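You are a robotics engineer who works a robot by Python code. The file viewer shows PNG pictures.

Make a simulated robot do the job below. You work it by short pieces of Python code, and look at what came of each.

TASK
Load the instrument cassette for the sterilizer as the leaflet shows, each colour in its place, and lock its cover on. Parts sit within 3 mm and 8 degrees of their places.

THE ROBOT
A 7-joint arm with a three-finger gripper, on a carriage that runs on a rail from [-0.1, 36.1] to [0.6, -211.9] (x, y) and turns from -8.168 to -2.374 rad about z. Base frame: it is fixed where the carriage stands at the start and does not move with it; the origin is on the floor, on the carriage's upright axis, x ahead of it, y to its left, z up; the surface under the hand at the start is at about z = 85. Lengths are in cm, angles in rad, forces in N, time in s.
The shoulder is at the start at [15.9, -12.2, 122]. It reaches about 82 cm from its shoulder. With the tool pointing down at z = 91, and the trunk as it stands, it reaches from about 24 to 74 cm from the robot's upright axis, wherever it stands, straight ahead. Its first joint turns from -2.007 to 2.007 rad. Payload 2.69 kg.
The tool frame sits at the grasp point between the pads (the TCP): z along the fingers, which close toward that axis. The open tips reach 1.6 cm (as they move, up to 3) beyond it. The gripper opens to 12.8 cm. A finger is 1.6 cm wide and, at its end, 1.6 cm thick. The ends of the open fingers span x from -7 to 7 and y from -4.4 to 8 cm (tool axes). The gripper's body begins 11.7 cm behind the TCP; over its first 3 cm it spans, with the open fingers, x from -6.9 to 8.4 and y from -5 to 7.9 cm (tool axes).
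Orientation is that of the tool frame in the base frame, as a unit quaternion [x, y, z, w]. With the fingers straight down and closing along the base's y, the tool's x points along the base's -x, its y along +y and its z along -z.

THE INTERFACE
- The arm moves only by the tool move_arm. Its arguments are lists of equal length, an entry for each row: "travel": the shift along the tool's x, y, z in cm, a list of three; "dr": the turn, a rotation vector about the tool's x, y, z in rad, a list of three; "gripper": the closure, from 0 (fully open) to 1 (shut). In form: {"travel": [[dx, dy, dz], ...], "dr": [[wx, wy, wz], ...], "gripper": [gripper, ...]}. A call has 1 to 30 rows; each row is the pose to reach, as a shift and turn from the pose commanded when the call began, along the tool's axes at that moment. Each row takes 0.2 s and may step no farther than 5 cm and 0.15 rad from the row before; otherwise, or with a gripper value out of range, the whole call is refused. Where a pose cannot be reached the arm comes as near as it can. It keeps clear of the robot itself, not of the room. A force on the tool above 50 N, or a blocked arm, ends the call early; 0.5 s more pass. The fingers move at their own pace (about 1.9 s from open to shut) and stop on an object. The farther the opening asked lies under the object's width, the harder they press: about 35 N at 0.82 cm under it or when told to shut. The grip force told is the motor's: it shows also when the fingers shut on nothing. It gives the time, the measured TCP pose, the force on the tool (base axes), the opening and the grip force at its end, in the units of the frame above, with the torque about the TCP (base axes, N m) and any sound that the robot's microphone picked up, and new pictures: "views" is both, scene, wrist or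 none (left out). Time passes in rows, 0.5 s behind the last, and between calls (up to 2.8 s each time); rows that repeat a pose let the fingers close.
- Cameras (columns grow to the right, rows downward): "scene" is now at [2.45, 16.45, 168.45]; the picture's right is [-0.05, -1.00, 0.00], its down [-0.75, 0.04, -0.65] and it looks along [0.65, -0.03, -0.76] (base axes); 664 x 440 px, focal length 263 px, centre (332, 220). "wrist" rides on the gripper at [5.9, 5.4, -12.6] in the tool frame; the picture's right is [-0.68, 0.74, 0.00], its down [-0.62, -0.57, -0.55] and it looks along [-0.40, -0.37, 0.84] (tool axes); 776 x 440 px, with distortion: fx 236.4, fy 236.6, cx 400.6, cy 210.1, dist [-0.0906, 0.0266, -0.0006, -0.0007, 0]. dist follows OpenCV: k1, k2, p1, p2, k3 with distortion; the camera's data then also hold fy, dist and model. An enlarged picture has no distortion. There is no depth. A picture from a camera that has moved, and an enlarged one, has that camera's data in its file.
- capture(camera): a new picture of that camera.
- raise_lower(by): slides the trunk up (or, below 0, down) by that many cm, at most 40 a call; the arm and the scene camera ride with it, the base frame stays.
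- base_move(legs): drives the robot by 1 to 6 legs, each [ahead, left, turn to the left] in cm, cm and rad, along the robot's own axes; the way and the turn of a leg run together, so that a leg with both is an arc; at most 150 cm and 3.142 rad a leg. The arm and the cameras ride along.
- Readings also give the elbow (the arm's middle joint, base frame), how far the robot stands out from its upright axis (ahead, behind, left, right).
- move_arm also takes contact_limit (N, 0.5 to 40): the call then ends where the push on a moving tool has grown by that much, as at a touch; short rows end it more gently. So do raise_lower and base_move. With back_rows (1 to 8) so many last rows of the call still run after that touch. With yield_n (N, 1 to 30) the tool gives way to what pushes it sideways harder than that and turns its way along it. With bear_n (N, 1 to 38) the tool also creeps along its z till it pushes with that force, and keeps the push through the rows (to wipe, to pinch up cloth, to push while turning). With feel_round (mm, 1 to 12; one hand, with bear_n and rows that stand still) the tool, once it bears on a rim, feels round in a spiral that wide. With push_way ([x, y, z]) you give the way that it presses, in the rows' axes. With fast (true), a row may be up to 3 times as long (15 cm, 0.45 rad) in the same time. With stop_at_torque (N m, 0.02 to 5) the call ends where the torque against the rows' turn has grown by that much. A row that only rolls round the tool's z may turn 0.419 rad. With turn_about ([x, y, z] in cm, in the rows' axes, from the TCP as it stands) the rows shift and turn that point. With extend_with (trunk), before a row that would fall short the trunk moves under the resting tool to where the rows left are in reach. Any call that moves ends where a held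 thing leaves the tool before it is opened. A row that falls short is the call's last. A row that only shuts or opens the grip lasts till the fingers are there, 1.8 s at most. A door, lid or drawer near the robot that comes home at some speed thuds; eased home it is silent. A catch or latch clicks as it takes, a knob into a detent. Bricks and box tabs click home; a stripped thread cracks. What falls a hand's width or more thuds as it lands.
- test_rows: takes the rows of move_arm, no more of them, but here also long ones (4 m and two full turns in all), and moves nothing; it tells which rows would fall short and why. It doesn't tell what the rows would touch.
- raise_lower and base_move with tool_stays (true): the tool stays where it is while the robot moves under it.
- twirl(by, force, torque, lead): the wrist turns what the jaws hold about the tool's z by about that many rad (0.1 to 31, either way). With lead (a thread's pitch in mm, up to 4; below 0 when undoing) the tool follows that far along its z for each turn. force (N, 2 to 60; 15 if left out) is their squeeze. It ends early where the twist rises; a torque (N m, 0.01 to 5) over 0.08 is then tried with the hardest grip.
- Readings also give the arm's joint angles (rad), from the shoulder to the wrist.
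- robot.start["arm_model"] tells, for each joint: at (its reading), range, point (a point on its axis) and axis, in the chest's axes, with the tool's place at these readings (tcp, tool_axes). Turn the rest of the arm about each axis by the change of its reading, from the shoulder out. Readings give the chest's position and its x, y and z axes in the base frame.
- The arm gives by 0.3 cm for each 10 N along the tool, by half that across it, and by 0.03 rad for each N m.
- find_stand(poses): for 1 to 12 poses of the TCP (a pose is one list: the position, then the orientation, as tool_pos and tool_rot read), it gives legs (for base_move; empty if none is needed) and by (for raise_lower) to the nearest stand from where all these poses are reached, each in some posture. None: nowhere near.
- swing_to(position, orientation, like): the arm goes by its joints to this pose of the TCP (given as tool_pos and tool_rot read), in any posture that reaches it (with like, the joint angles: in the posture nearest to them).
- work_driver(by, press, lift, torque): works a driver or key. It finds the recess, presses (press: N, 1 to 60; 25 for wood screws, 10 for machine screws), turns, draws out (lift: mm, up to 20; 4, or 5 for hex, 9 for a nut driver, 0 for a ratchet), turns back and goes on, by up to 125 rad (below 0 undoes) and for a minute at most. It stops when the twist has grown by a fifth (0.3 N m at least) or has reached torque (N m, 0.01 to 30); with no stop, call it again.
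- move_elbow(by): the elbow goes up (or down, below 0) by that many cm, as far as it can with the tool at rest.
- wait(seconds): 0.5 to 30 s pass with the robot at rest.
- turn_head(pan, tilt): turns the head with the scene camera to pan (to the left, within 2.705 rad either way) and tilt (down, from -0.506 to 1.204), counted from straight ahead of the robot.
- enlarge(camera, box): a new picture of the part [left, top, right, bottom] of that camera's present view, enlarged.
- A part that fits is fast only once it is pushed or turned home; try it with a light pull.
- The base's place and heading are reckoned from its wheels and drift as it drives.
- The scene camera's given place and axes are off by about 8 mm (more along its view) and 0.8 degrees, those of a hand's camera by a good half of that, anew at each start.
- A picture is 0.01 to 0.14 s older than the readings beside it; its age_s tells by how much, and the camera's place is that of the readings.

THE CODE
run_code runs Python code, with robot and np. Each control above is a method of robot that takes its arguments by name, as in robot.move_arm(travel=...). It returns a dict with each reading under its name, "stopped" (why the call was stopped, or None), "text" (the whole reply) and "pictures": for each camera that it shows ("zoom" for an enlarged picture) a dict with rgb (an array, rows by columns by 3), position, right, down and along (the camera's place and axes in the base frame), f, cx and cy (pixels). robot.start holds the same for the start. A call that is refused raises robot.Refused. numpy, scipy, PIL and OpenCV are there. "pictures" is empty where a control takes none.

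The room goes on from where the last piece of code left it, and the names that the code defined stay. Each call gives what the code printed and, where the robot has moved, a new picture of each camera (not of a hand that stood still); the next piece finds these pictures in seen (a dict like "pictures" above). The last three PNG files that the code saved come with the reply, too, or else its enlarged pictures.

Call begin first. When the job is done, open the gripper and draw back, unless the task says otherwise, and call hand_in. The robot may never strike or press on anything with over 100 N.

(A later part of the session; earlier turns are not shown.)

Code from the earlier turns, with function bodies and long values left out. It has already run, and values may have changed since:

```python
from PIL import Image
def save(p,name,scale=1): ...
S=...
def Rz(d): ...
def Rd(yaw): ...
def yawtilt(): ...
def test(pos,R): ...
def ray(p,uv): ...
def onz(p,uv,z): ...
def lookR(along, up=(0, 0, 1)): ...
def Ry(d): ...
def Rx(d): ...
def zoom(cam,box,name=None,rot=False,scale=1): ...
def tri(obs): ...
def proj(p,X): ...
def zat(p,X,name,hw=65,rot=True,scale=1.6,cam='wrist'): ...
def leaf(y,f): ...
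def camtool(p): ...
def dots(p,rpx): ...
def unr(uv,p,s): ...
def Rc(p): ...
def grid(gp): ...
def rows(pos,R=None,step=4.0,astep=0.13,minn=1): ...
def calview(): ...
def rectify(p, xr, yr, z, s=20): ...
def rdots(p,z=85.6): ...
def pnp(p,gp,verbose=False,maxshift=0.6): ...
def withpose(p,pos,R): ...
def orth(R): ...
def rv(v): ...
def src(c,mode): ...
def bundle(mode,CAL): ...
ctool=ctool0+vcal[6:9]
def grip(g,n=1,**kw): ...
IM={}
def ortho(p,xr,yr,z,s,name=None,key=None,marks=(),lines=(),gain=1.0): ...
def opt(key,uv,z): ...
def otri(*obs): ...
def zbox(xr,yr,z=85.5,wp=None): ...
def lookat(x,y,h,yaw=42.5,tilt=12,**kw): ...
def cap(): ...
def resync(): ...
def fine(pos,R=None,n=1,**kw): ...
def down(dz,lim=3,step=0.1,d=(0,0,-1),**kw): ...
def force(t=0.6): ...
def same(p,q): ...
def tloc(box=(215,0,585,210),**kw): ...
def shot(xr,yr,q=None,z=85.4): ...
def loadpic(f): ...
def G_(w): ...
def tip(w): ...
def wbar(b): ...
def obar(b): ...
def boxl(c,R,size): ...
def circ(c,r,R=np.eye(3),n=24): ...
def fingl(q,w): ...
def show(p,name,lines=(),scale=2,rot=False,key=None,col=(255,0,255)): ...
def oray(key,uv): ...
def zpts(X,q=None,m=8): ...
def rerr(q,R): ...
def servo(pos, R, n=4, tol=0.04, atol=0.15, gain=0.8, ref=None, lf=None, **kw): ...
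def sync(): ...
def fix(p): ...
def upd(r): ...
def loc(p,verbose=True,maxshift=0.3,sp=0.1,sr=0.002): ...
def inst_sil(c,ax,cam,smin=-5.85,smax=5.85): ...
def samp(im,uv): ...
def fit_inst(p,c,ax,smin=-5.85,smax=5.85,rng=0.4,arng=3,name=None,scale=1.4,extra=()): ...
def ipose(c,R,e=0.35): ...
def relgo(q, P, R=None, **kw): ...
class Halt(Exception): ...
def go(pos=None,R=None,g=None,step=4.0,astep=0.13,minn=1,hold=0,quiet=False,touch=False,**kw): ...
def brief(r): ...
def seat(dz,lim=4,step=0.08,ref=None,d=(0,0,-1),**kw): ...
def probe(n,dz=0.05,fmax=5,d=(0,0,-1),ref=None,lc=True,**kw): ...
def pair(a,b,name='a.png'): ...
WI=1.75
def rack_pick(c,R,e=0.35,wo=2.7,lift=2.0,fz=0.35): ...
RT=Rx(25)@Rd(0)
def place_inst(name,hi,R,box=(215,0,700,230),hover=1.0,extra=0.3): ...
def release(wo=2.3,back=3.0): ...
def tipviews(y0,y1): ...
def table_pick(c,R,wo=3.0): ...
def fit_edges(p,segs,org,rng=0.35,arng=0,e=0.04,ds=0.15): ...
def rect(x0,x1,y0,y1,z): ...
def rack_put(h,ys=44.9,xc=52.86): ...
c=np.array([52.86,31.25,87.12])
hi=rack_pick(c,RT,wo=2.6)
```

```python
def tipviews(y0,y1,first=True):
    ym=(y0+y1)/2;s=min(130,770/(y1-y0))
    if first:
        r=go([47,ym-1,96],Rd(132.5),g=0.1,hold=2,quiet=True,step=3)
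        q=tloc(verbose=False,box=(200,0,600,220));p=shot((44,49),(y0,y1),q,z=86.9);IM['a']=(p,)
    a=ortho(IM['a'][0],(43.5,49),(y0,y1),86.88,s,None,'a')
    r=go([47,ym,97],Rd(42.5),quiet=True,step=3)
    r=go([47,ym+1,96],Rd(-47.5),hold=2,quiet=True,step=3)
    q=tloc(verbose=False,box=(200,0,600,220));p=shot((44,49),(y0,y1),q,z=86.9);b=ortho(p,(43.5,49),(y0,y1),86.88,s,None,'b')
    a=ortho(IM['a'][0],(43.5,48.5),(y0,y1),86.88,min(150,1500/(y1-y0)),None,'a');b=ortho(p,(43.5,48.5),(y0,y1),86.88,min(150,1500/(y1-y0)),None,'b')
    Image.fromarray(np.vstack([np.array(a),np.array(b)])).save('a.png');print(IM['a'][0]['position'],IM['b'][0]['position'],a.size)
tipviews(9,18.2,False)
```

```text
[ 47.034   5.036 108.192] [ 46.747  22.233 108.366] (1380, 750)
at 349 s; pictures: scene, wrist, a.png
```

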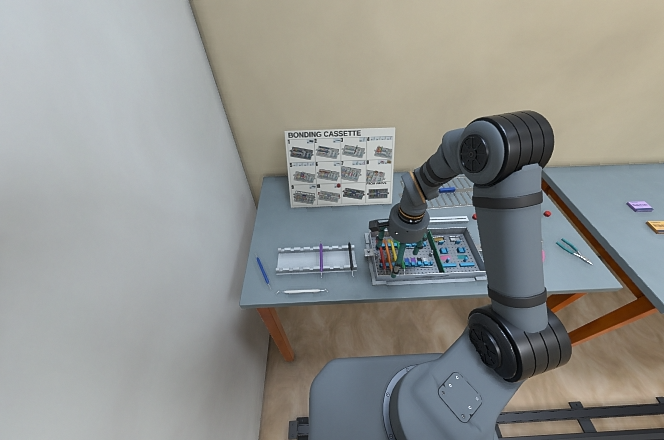

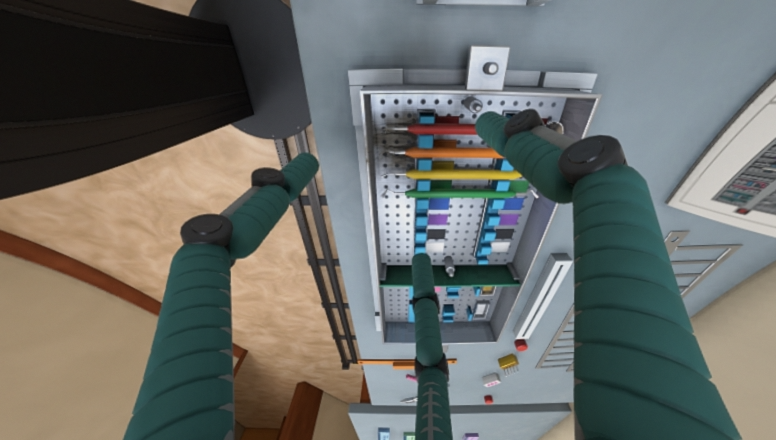

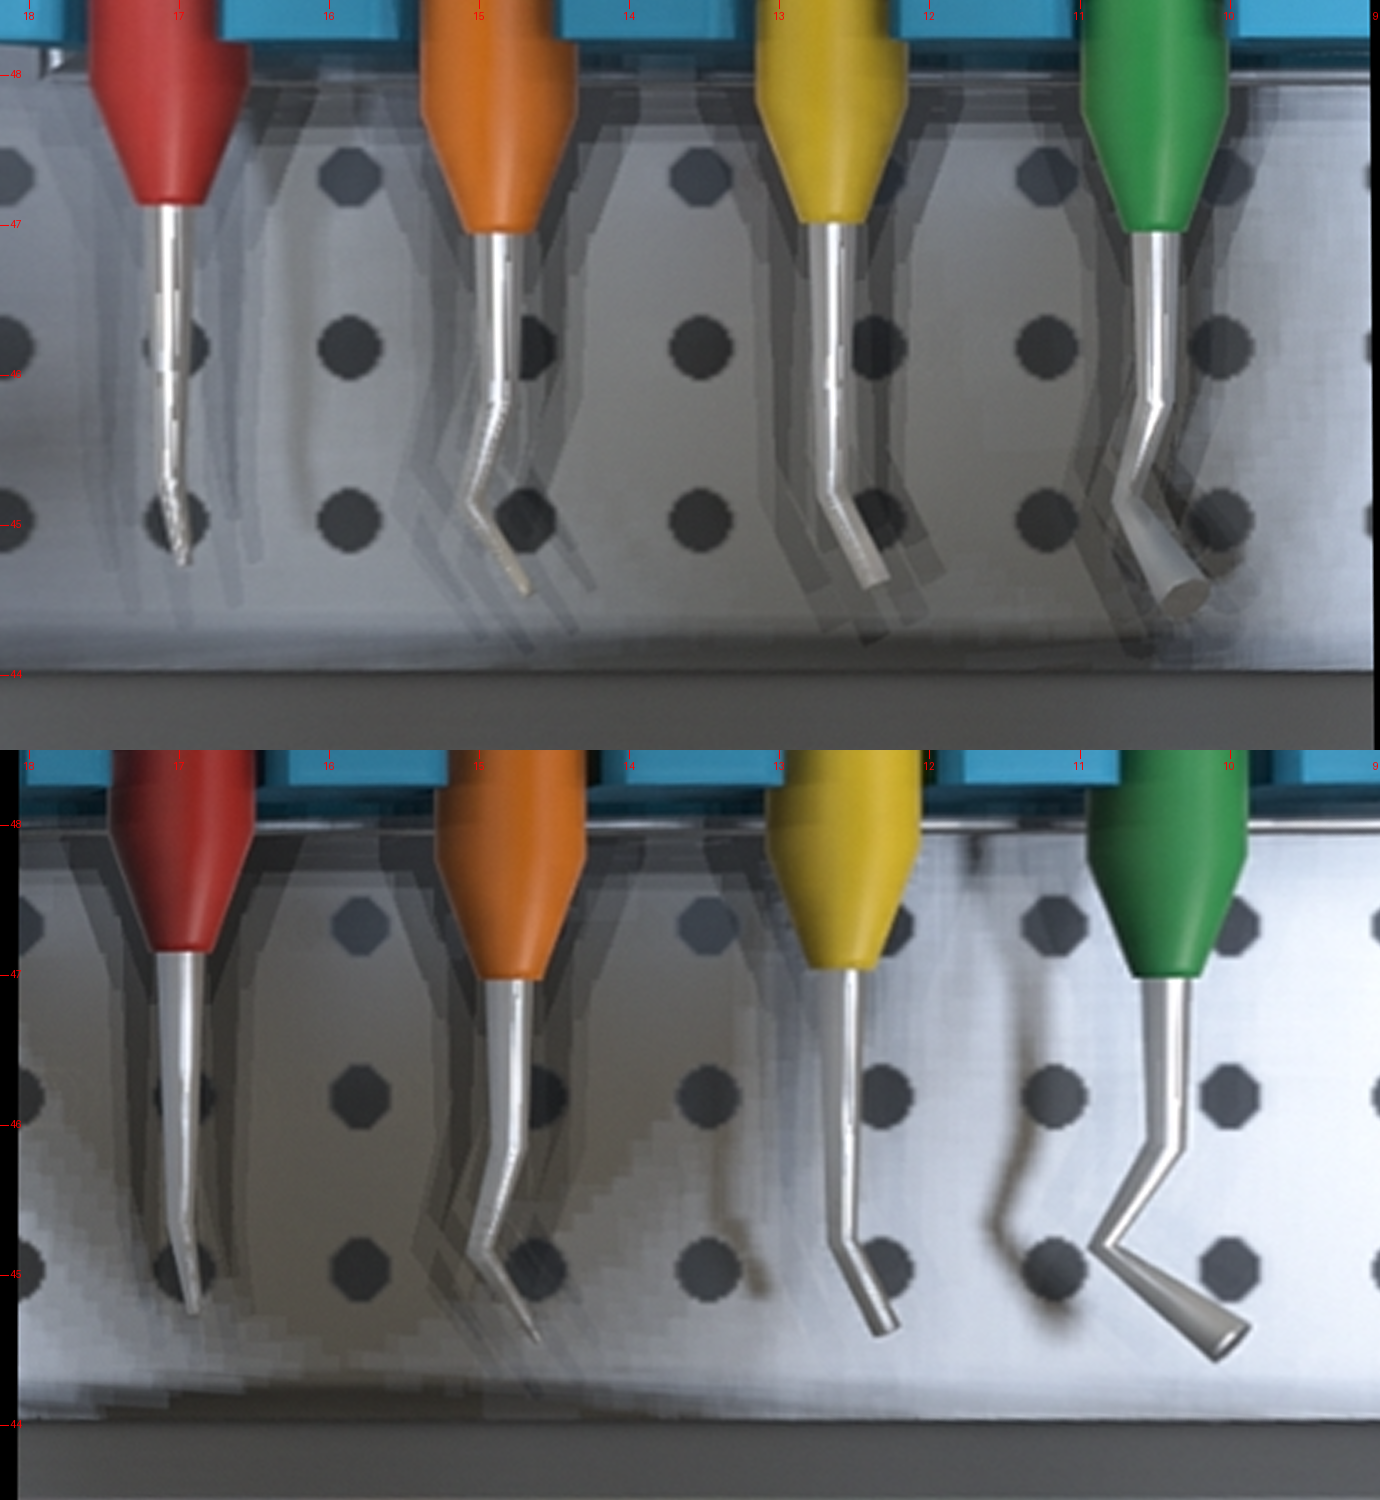

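```python
YM=0.375
def inhand(q,h):
    cc=q['tp']+q['tR']@h;p=zpts([cc+q['tR'][:,0]*s for s in(-1,8.6)],q,m=12)
    cc,a=fit_inst(p,cc,q['tR'][:,0],smin=0.5,rng=0.2,arng=0.6);h=q['tR'].T@(cc-q['tp'])
    d=h-ctool;z=h[2]+(YM-h[1])*d[2]/d[1];print('in hand',h,'-> z',round(z,2),'e',round(tip(WI)-z,2))
    return np.array([h[0],YM,z]),p,cc,a
def pick2(c,R,e=0.32,wo=2.5,tray=False,lift=2.0,box=(215,0,700,230)):
    L=(lambda:tloc(verbose=False,box=box)) if tray else cap
    c=np.array(c,float);ax=R[:,0].copy();h0=np.array([0,YM,tip(WI)-e]);P=c-R@h0
    r=go(P-R[:,2]*1.7,R,step=1.2,hold=1,g=G_(wo),quiet=True)
    for back,rg,ar in((1.1,0.4,1.2),(0,0.3,0.6)):
        q=L();p=zpts([c+ax*s for s in(-1,8.6)],q,m=12);c,a=fit_inst(p,c,ax,smin=-0.3,rng=rg,arng=ar);P=c-R@h0
        if back: r=relgo(q,P-R[:,2]*back,R,quiet=True,hold=1)
        else: r=relgo(q,P,step=0.2,contact_limit=3,quiet=True)
    for i in range(2):
        q=L();p=zpts([c+ax*s for s in(-1,8.6)],q,m=12);c,a=fit_inst(p,c,ax,smin=0,rng=0.25,arng=0.6);h=q['tR'].T@(c-q['tp']);print('before closing, in tool',h)
        if abs(h[1]-YM)<0.07: break
        r=go(S['cp']+q['tR']@[0,h[1]-YM,0]*0.8,quiet=True,contact_limit=3)
    for i in range(3):
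        r=grip(G_(WI-0.35),3);print('w',r['gripper_width'],'ff',r['finger_force'],r['mean force'])
        q=L();h[1]=YM;h,p,cc,a=inhand(q,h);dz=h[2]-h0[2]
        if abs(dz)<0.09 or i==2: break
        r=grip(G_(2.3),2);r=go(S['cp']+S['cR'][:,2]*dz,quiet=True,hold=1);h[2]=h0[2]
    r=go(S['cp']+[0,0,lift],step=0.3,contact_limit=6,quiet=True)
    q=cap();h,p,cc,a=inhand(q,h);A,Bb,n,s=inst_sil(cc,a,p['position'])
    show(p,'a.png',[list(A)+list(Bb[::-1])+[A[0]]],scale=1)
    return h
RT=Rx(28)@Rd(0);c=np.array([52.83,10.43,86.9])
r=go(ipose(c,RT)+[0,0,8],RT,step=3,quiet=True,g=G_(2.5))
r=go(ipose(c,RT)-RT[:,2]*4,RT,step=2,quiet=True)
hi=pick2(c,RT,tray=True)
```

```text
fit d(ax,lat,yaw) [-0.   -0.05 -0.28] c [52.833 10.476 86.9  ] yaw 179.72 score 2.21
fit d(ax,lat,yaw) [ 0.    0.01 -0.3 ] c [52.829 10.471 86.9  ] yaw 179.7 score 2.19
fit d(ax,lat,yaw) [-0.   -0.   -0.35] c [52.83  10.474 86.9  ] yaw 179.65 score 2.22
before closing, in tool [0.088 0.33  2.405]
w 1.78 ff 9.9 [0.09, -0.23, -0.19]
fit d(ax,lat,yaw) [-0.03  0.01 -0.37] c [52.866 10.48  86.913] yaw 179.76 score 2.22
in hand [0.055 0.369 2.402] -> z 2.38 e 0.4
fit d(ax,lat,yaw) [-0.    0.01 -0.36] c [52.931 10.571 88.918] yaw 179.62 score 2.13
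in hand [0.053 0.371 2.382] -> z 2.37 e 0.42
at 358 s; pictures: scene, wrist, a.png
```

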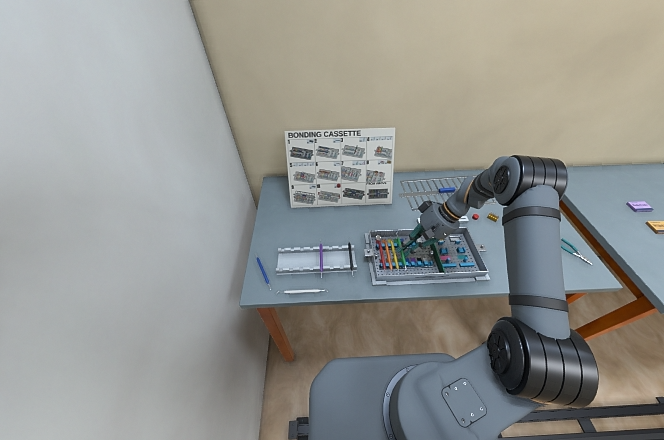

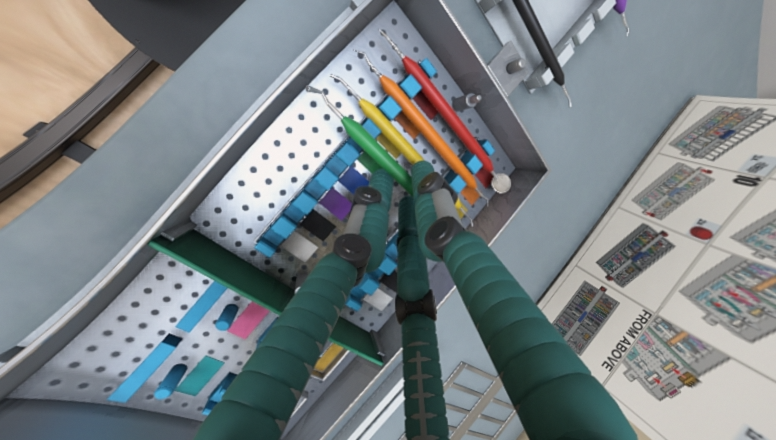

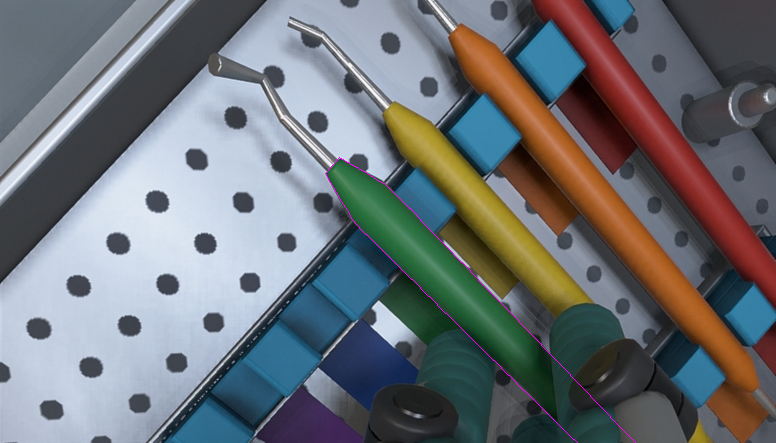

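```python
print(S['last']['gripper_width'],S['last']['finger_force'])
def rack_put(h,R,ys=44.9,xc=52.86):
    cs=np.array([xc,ys,87.12]);P=cs-R@h
    r=go(S['cp']+[0,0,6],quiet=True,step=2)
    r=go(P+[0,0,6],R,step=3,quiet=True)
    r=go(P+[0,0,1.3],R,step=1.5,hold=1,quiet=True)
    segs=sum([rect(48.33,49.33,ys+0.53+k*3.42,ys+2.89+k*3.42,87.12) for k in(-1,0,1)],[])
    for i in range(4):
        q=cap();p=zpts([(48,ys-4,87),(50,ys+7,87),(48,ys+7,87),(50,ys-4,87)],q,m=12)
        v,L=fit_edges(p,segs,cs);e=q['tp']+q['tR']@h-(cs+[v[0],v[1],1.1]);print('err',e,rerr(q,R))
        if abs(e[1])<0.05 and abs(e[0])<0.1 and abs(rerr(q,R)[2])<0.4: break
        r=go(S['cp']-0.8*e,rv(-0.7*np.radians(rerr(q,R)))@S['cR'],quiet=True,hold=1)
    show(p,'a.png',L,scale=1.0)
    r=go(S['cp']-[0,0,1.5],step=0.08,contact_limit=2.5,quiet=True,touch=True)
    q=cap();c=q['tp']+q['tR']@h;print('at',c,force());return c
c=rack_put(hi,Rx(36)@Rd(0))
```

```text
1.78 9.3
edge fit [0.01 0.07 0.  ] score 1.37 n 126
err [-0.137  0.289  0.482] [0.117 0.23  0.087]
edge fit [-0.05  0.11  0.  ] score 1.48 n 126
err [-0.033 -0.069  0.103] [ 0.077 -0.286  0.244]
edge fit [-0.09  0.02  0.  ] score 1.49 n 126
err [-0.006 -0.    -0.123] [ 0.091  0.161 -0.253]
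t 367.6 pos [52.72 43.18 88.75] cmd [53.05 43.03 88.15] yaw/tilt [-0.4 36.1] F [0.4, -0.1, 1.0] T [0.03, 0.0, 0.01] w 1.78 ff 9.0 j7 -0.777
   > stopped in row 15: the force on the tool changed by as much as was asked; the commanded pose now lies on the row's line, as far along as the tool got
at [52.762 44.954 87.209] [0.2  0.19 0.38]
at 368 s; pictures: scene, wrist, a.png
```

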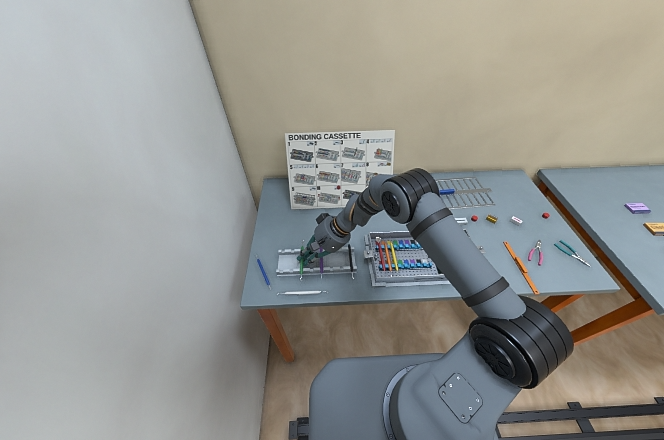

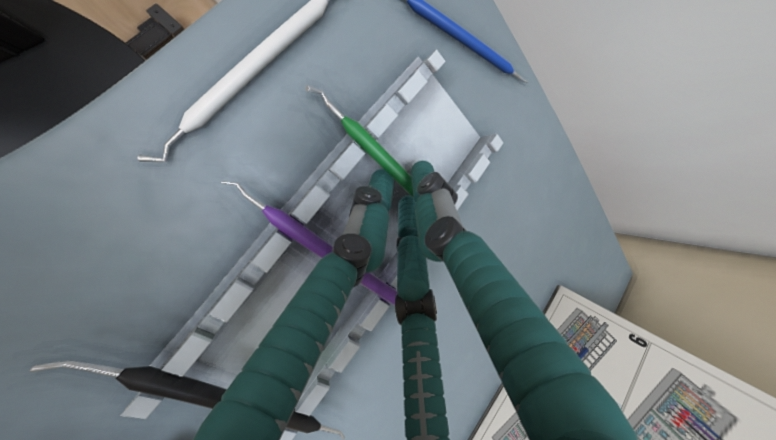

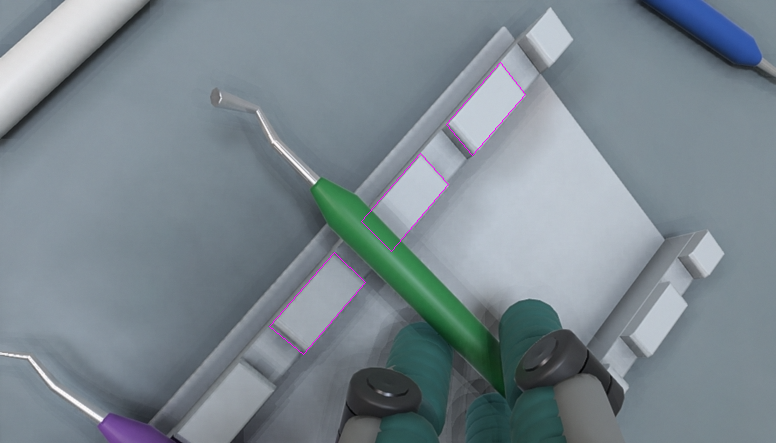

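```python
r=grip(G_(2.3),2);r=go(S['cp']-S['cR'][:,2]*2,step=0.5,contact_limit=4,quiet=True)
def tipshot(y,z=87.12,q=None,s=120):
    q=q or cap();p=zpts([(44,y-1,z),(48,y+1,z),(44,y+1,z),(48,y-1,z)],q);print('k',(q['position'][1]-y)/(q['position'][2]-z))
    return ortho(p,(43.8,47.8),(y-1.8,y+1.8),z,s)
a=tipshot(44.95)
r=go(S['cp']+[0,0,2.5],quiet=True)
R=Rx(-8)@Rd(0);c=np.array([52.8,44.95,87.12])
r=go(ipose(c,R)-R[:,2]*3,R,step=2,quiet=True,hold=1)
b=tipshot(44.95);pair(a,b)
```

```text
k -0.3661644146531851
k 0.4092792023667246
at 373 s; pictures: scene, wrist, a.png
```

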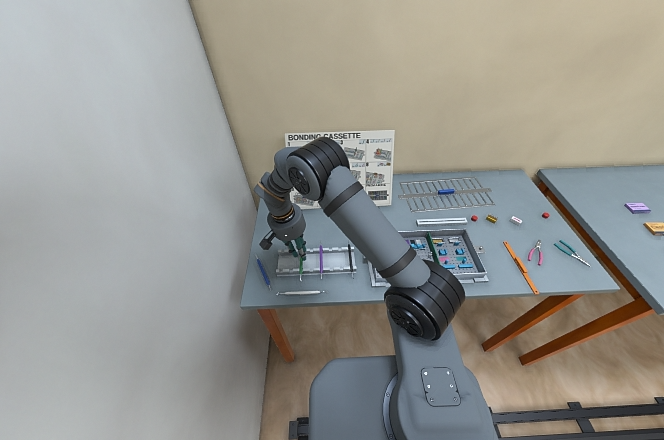

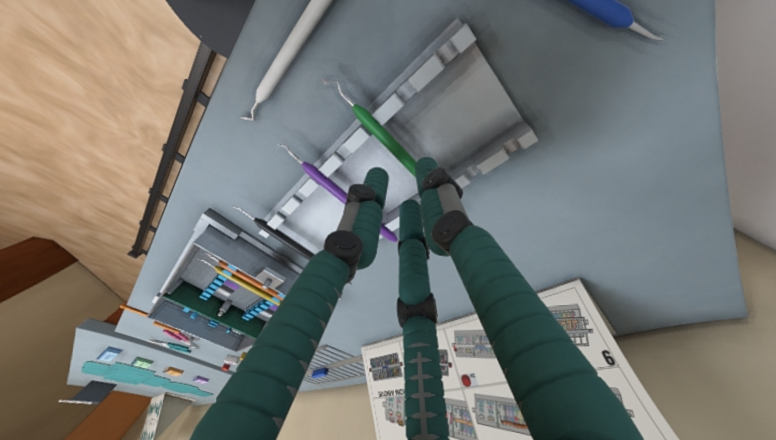

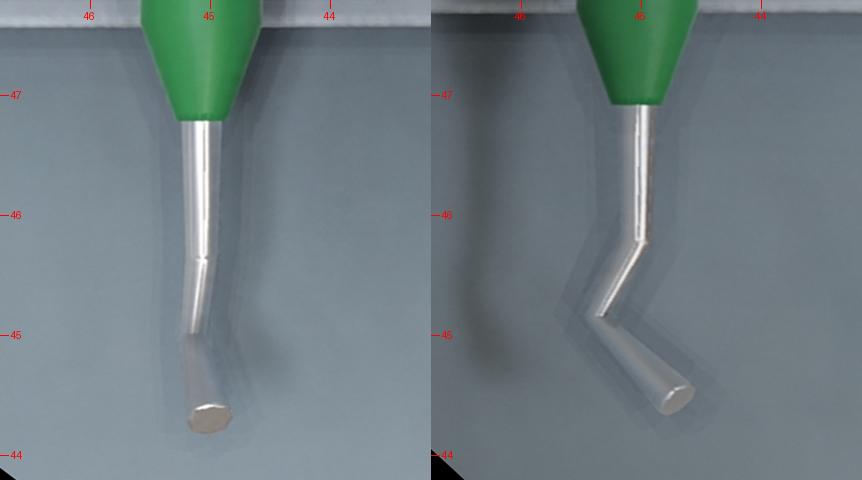

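```python
R=Rx(-32)@Rd(0)
r=go(ipose(c,R)-R[:,2]*4,R,step=2,hold=1);print(r['elbow'])
hi=pick2(c,R,wo=2.4)
```

```text
t 374.2 pos [52.88 47.79 92.86] cmd [52.8  48.01 92.8 ] yaw/tilt [-0.2 32.3] F [0.9, -0.1, -0.6] T [0.05, -0.02, -0.01] w 2.31 ff 0.1 j7 0.529
[39.06, 47.61, 128.41]
fit d(ax,lat,yaw) [ 0.08  0.01 -0.12] c [52.721 44.936 87.12 ] yaw 179.88 score 2.46
fit d(ax,lat,yaw) [-0.08 -0.02 -0.16] c [52.804 44.951 87.12 ] yaw 179.84 score 2.41
fit d(ax,lat,yaw) [ 0.03 -0.02 -0.21] c [52.777 44.968 87.12 ] yaw 179.79 score 2.37
before closing, in tool [0.048 0.336 2.447]
w 1.72 ff 10.2 [0.28, -0.22, 0.07]
fit d(ax,lat,yaw) [ 0.02  0.05 -0.15] c [52.753 44.935 87.102] yaw -179.85 score 2.31
in hand [0.071 0.33  2.475] -> z 2.34 e 0.45
w 1.72 ff 9.3 [0.18, -0.44, 0.22]
fit d(ax,lat,yaw) [ 0.08 -0.02 -0.04] c [52.677 45.025 87.145] yaw -179.72 score 2.27
in hand [0.155 0.388 2.461] -> z 2.5 e 0.29
fit d(ax,lat,yaw) [0.01 0.01 0.01] c [52.552 44.977 89.011] yaw -179.67 score 2.52
in hand [0.161 0.37  2.507] -> z 2.49 e 0.3
at 382 s; pictures: scene, wrist, a.png
```

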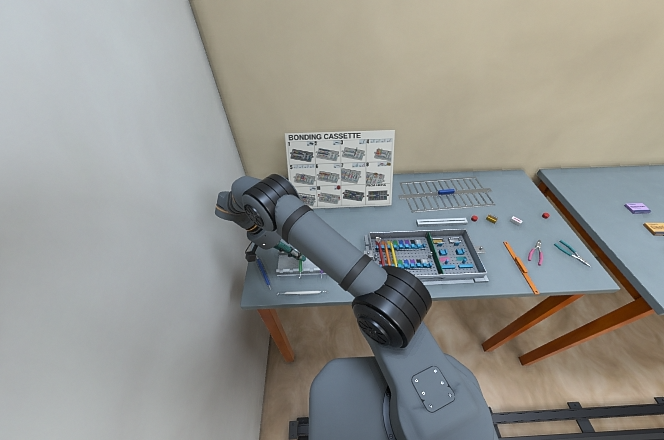

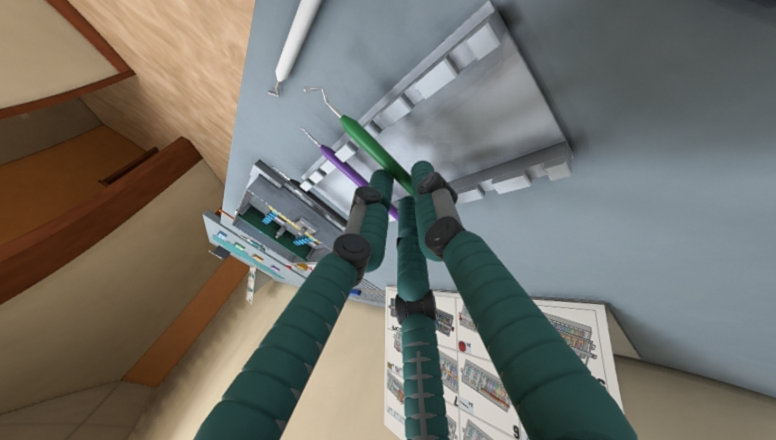

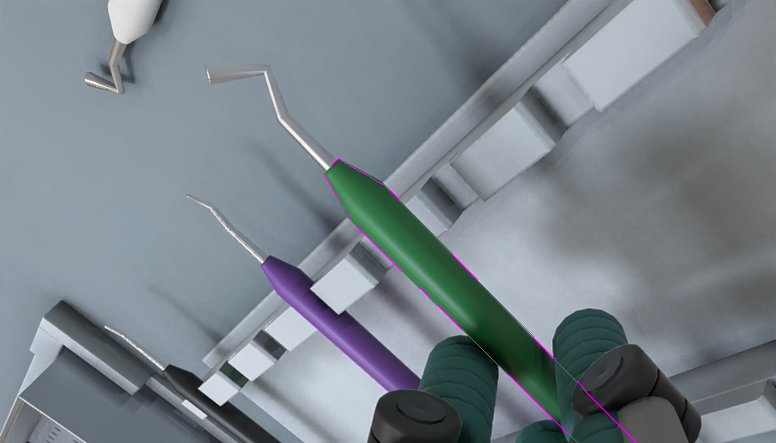

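```python
r=go(S['cp']+[0,0,6],quiet=True,step=2)
r=go([53,35,98],Rd(0),step=3,quiet=True)
q=place_inst('green',hi,RT)
```

```text
servo 0 err [ 0.046 -0.056  0.116] rot [-0.14 -0.43  0.26] nd 57
  servo 0 err [ 0.069 -0.1    0.103] rot [-0.23 -0.44  0.24] nd 50
  servo 1 err [ 0.029 -0.002  0.037] rot [-0.19 -0.06 -0.17] nd 48
t 395.4 pos [53.    8.81 88.71] cmd [52.94  8.99 88.51] yaw/tilt [-0.3 27.8] F [0.4, 0.2, 0.3] T [0.01, -0.03, -0.01] w 1.72 ff 9.1 j7 -1.143
   > stopped in row 17: the force on the tool changed by as much as was asked; the commanded pose now lies on the row's line, as far along as the tool got
ref at [52.831 10.443 86.837] F [-0.33 -0.08  0.54] T [0.01, -0.01, 0.02] nd 44
fit d(ax,lat,yaw) [ 0.    0.02 -0.19] c [52.83  10.425 86.837] yaw 179.53 score 2.26
at 396 s; pictures: scene, wrist, a.png
```

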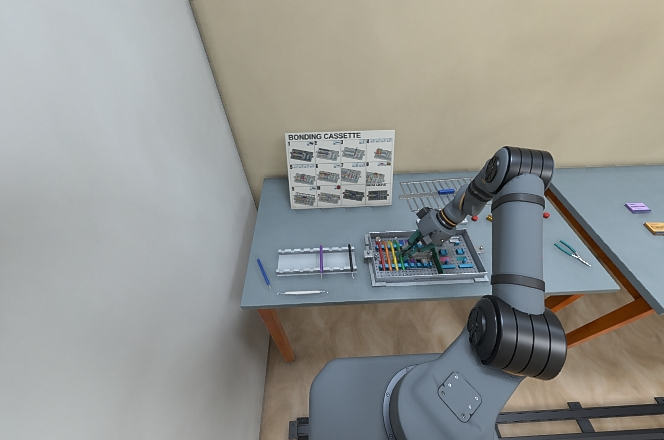

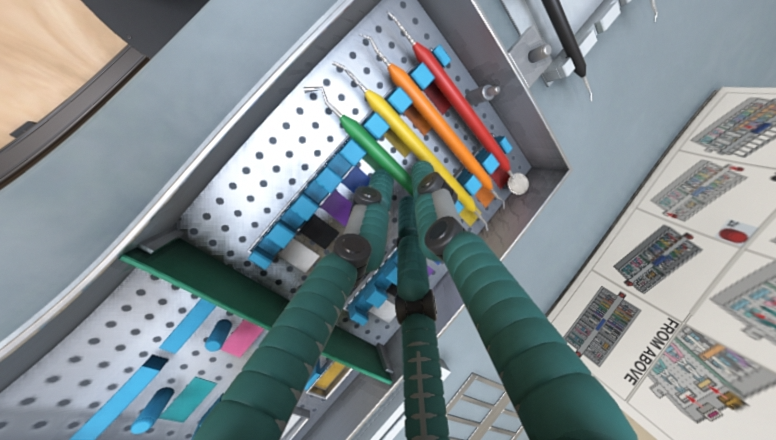

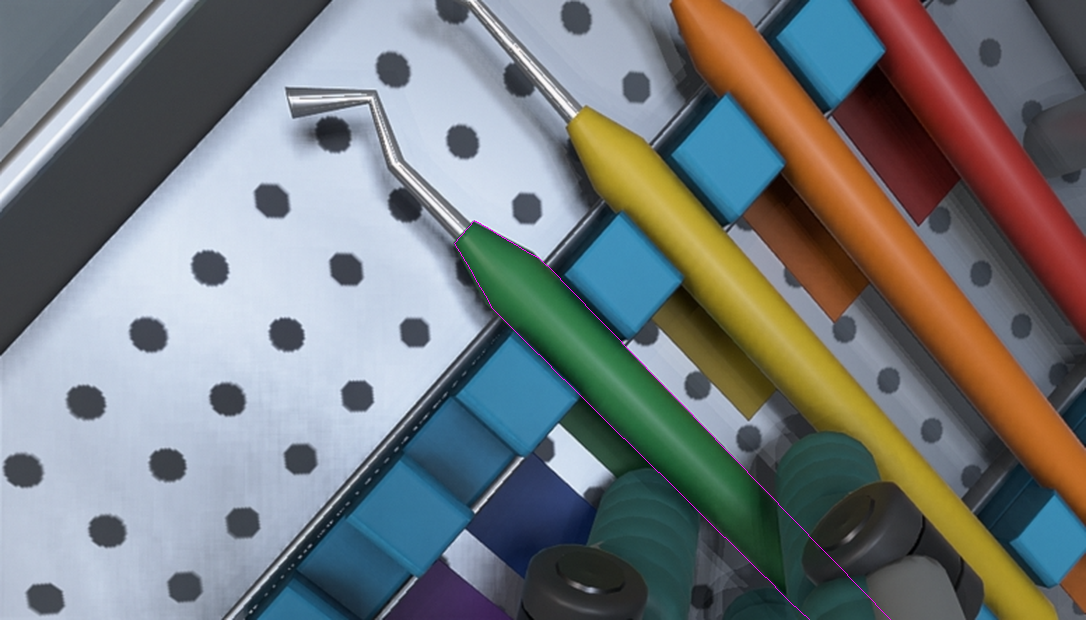

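```python
def rollcheck(y0,y1,wo=2.2):
    r=grip(G_(wo),2);r=go(S['cp']-S['cR'][:,2]*3,step=0.5,contact_limit=4,quiet=True)
    r=go(S['cp']+[0,0,3],step=2,quiet=True)
    ym=(y0+y1)/2;ims=[];s=min(130,770/(y1-y0))
    for pos,R in(([50,ym-6,95],Rx(28)@Rd(0)),([50,ym+3,95],Rd(0))):
        r=go(pos,R,step=3,quiet=True,hold=1)
        q=tloc(verbose=False,box=(215,0,700,230));p=shot((44,48),(y0,y1),q,z=86.9);print('cam',q['position'],'k at mid',(q['position'][1]-ym)/(q['position'][2]-86.9))
        ims.append(ortho(p,(43.8,47.8),(y0,y1),86.9,s))
    pair(*ims)
rollcheck(9.2,13.8)
```

```text
cam [ 44.432   4.164 108.02 ] k at mid -0.34736336901553044
cam [ 44.351  19.575 107.076] k at mid 0.4002410567901013
at 402 s; pictures: scene, wrist, a.png
```

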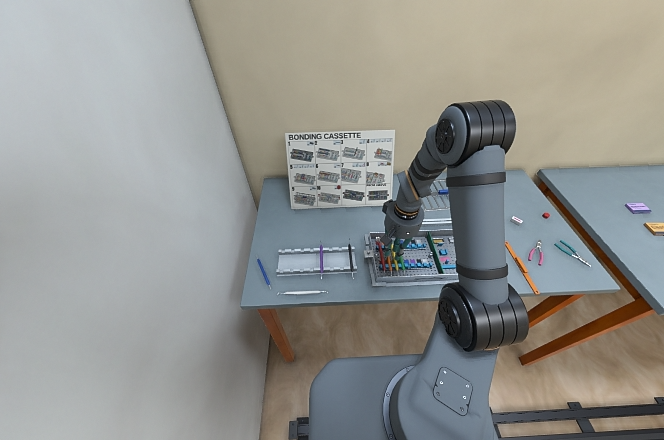

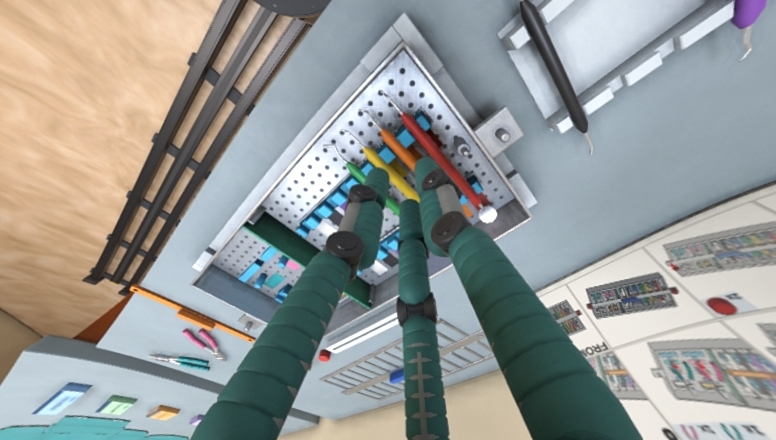

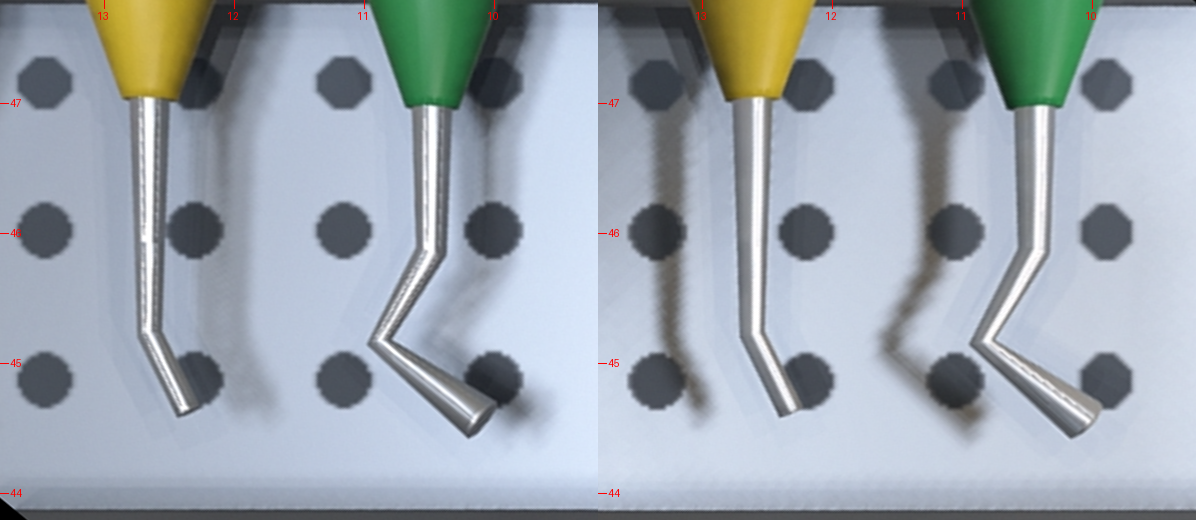

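```python
c=np.array([49.79,58.23,85.52]);R=Rd(206.06)
r=go([52,30,100],Rd(60),g=G_(3),quiet=True)
r=go([50,58.5,97],Rd(130),step=3,quiet=True)
r=go(ipose(c,R)+[0,0,7],R,step=3,hold=1)
q=cap();p=zpts([c+R[:,0]*s for s in(-1,8.6)],q,m=12)
a=ortho(p,(52,59),(58,64),85.52,100,'a.png')
```

```text
t 409.3 pos [49.51 58.45 95.08] cmd [49.61 58.6  94.96] yaw/tilt [-153.4    0.3] F [-1.0, 0.1, 0.1] T [0.01, 0.02, 0.0] w 2.96 ff 0.0 j7 -2.969
at 409 s; pictures: scene, wrist, a.png
```

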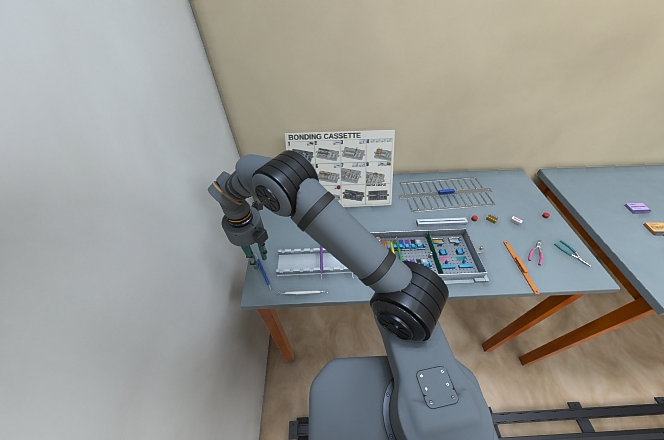

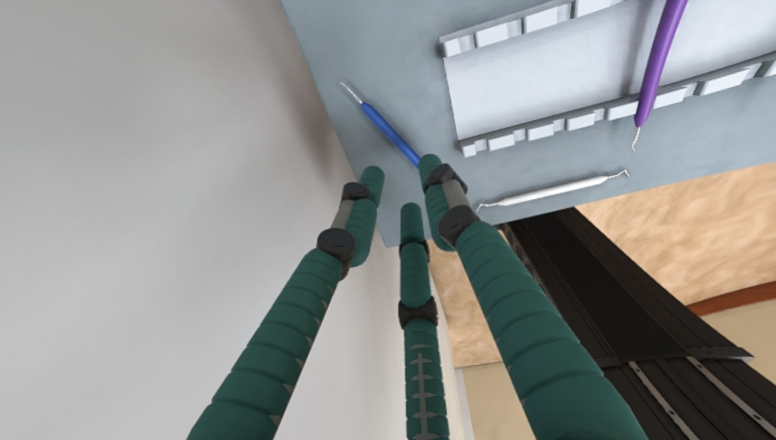

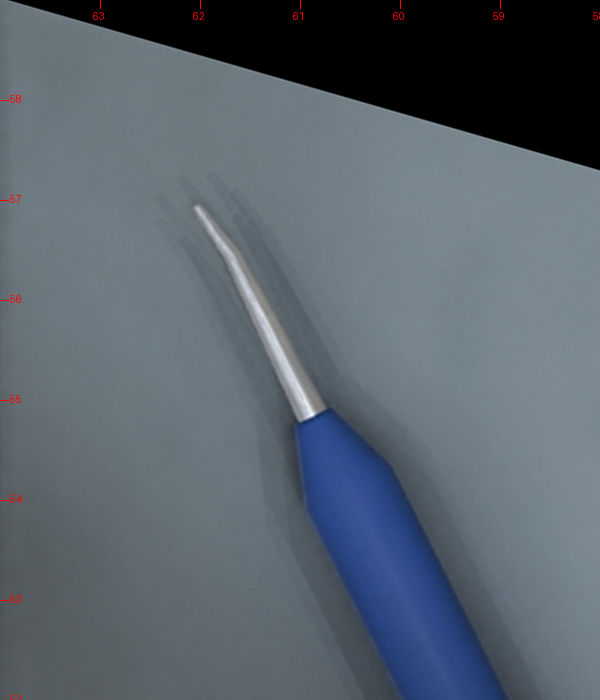

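```python
hi=table_pick(c,R)
h2,p,cc,a=inhand(cap(),hi)
```

```text
fit d(ax,lat,yaw) [-0.3   0.07  0.15] c [49.486 58.162 85.52 ] yaw 26.21 score 1.49
fit d(ax,lat,yaw) [ 0.12 -0.01  0.1 ] c [49.603 58.204 85.52 ] yaw 26.16 score 1.47
t 414.4 pos [49.27 58.63 87.96] cmd [49.4  58.61 87.38] yaw/tilt [-154.1    0.3] F [0.5, 0.1, 1.0] T [0.03, 0.02, -0.01] w 2.43 ff 0.0 j7 -2.889
   > stopped in row 7: the force on the tool changed by as much as was asked; the commanded pose now lies on the row's line, as far along as the tool got
fit d(ax,lat,yaw) [ 0.08 -0.12  0.33] c [49.728 58.13  85.593] yaw 26.39 score 1.51
before closing, in tool [-0.002  0.485  2.474] [ 0.35  0.03 -0.02]
fit d(ax,lat,yaw) [-0.04  0.05  0.31] c [49.672 58.161 85.593] yaw 26.37 score 1.48
before closing, in tool [0.016 0.428 2.52 ]
t 416.8 pos [49.25 58.53 87.99] cmd [49.54 58.49 88.12] yaw/tilt [-154.     0.5] F [0.29, 0.01, -0.16] T [-0.01, 0.01, 0.0] w 1.71 ff 10.6 j7 -2.887
fit d(ax,lat,yaw) [-0.02  0.02 -0.26] c [49.637 58.139 87.518] yaw 25.57 score 1.59
held, in tool [-0.009  0.389  2.52 ] [ 1.     0.005 -0.   ] w 1.71
fit d(ax,lat,yaw) [ 0.    0.   -0.27] c [49.639 58.14  87.518] yaw 25.56 score 1.62
in hand [-0.006  0.389  2.52 ] -> z 2.56 e 0.22
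at 419 s; pictures: scene, wrist, a.png
```

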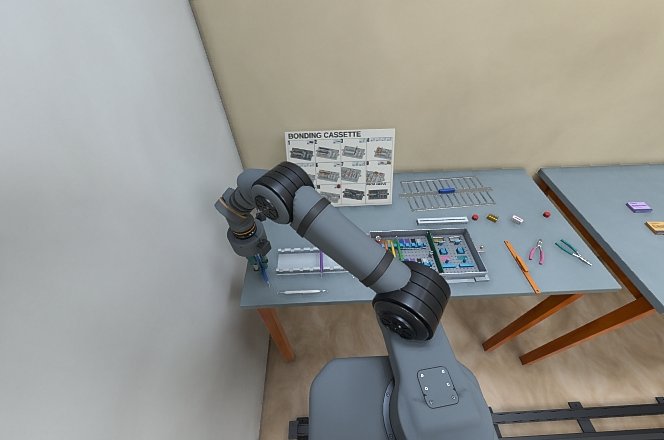

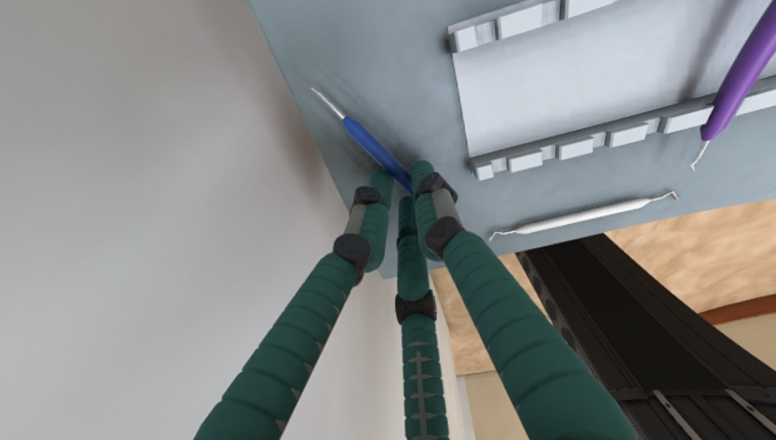

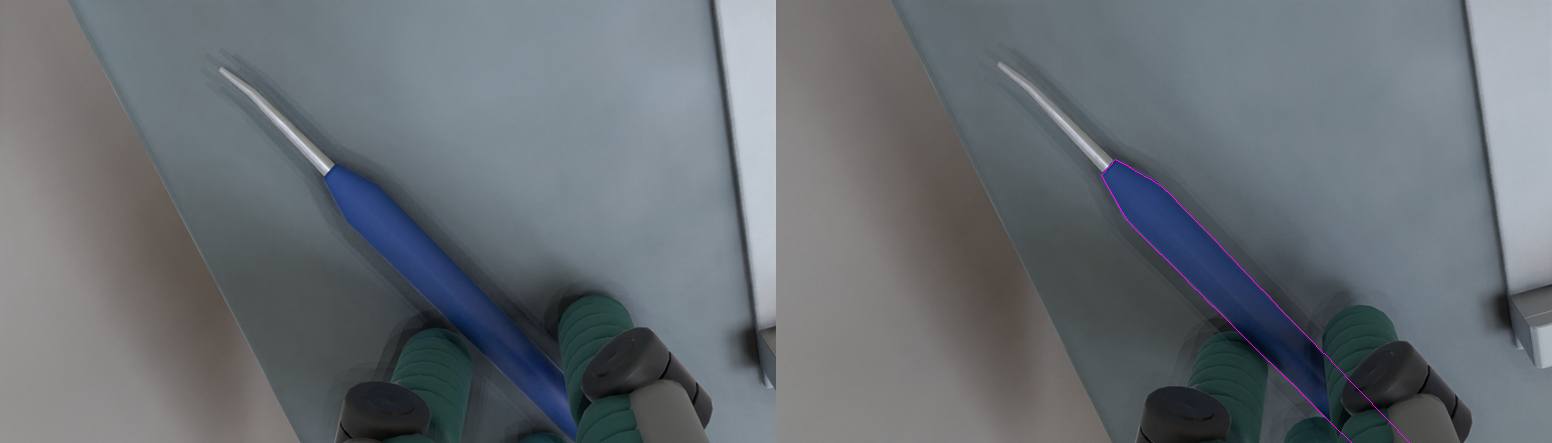

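```python
r=go(S['cp']+[0,0,6],Rd(198),quiet=True,step=2)
r=go([51,52,96],Rd(100),quiet=True)
r=go([52.8,46,95],Rd(0),quiet=True)
r=go(S['cp']-[0,0,3],quiet=True)
c=rack_put(h2,Rd(0))
```

```text
edge fit [-0.12  0.08  0.  ] score 1.47 n 126
err [ 0.037 -0.091  0.067] [-0.014  0.387  0.363]
edge fit [-0.12  0.1   0.  ] score 1.44 n 126
err [-0.01   0.026 -0.077] [-0.088 -0.    -0.205]
t 434.4 pos [52.54 44.58 89.63] cmd [52.82 44.6  89.43] yaw/tilt [-0.1  0.2] F [0.8, 0.1, 0.0] T [0.0, -0.01, 0.02] w 1.71 ff 9.9 j7 0.527
   > stopped in row 19: the force on the tool changed by as much as was asked; the commanded pose now lies on the row's line, as far along as the tool got
at [52.752 44.973 87.116] [0.06 0.24 0.46]
at 435 s; pictures: scene, wrist, a.png
```

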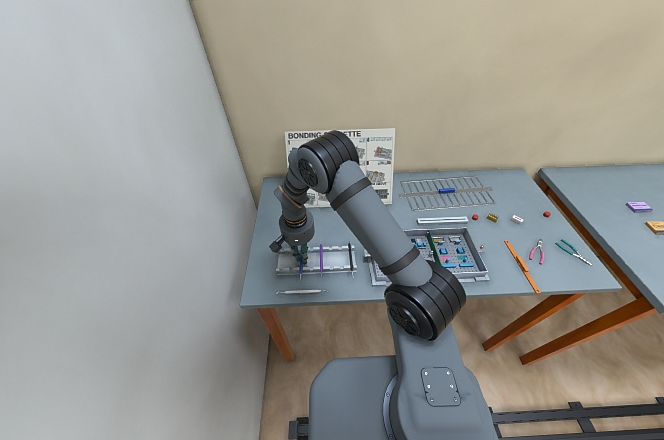

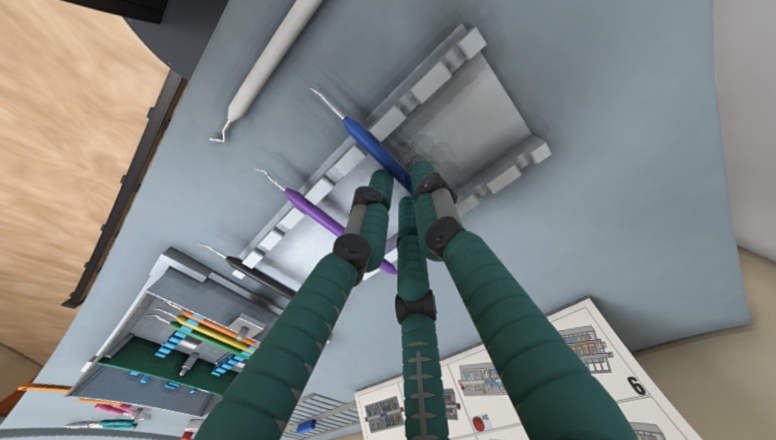

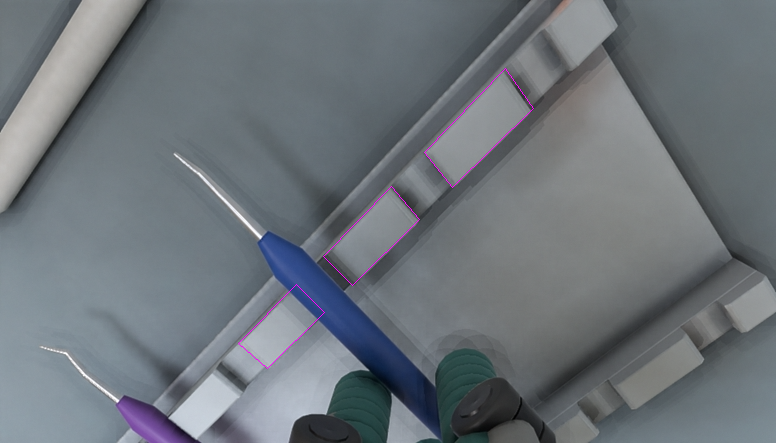

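```python
release(2.4,2.0)
c=np.array([52.78,44.97,87.12])
r=go(ipose(c,RT)-RT[:,2]*5,RT,step=3,quiet=True)
hi=pick2(c,RT)
assert 2.36<hi[2]<2.6
q=place_inst('blue',hi,RT)
```

```text
fit d(ax,lat,yaw) [0.22 0.04 0.02] c [52.556 44.926 87.12 ] yaw -179.98 score 1.7
fit d(ax,lat,yaw) [-0.02 -0.2  -0.07] c [52.58  45.124 87.12 ] yaw 179.93 score 1.67
fit d(ax,lat,yaw) [-0.03  0.2  -0.3 ] c [52.606 44.927 87.12 ] yaw 179.7 score 1.67
before closing, in tool [0.024 0.339 2.627]
w 1.71 ff 10.6 [0.08, 0.1, 0.15]
fit d(ax,lat,yaw) [ 0.02  0.03 -0.18] c [52.589 44.933 87.127] yaw 179.96 score 1.7
in hand [0.043 0.351 2.615] -> z 2.54 e 0.25
fit d(ax,lat,yaw) [-0.    0.   -0.18] c [52.544 45.002 89.197] yaw 179.82 score 1.93
in hand [0.038 0.375 2.54 ] -> z 2.54 e 0.25
  servo 0 err [-0.016  0.044  0.088] rot [0.04 0.02 0.23] nd 61
  servo 0 err [-0.018  0.036  0.069] rot [-0.01 -0.08  0.17] nd 54
t 456.2 pos [52.82  6.5  88.79] cmd [52.87  6.7  88.65] yaw/tilt [ 0.2 27.9] F [-0.6, 0.0, 0.3] T [0.04, 0.03, 0.01] w 1.71 ff 9.9 j7 -1.14
   > stopped in row 16: the force on the tool changed by as much as was asked; the commanded pose now lies on the row's line, as far along as the tool got
ref at [52.752  8.215 86.85 ] F [ 0.01 -0.3   0.26] T [0.0, 0.01, 0.0] nd 54
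fit d(ax,lat,yaw) [ 0.01 -0.01 -0.25] c [52.745  8.222 86.85 ] yaw 179.92 score 2.15
at 457 s; pictures: scene, wrist, a.png
```

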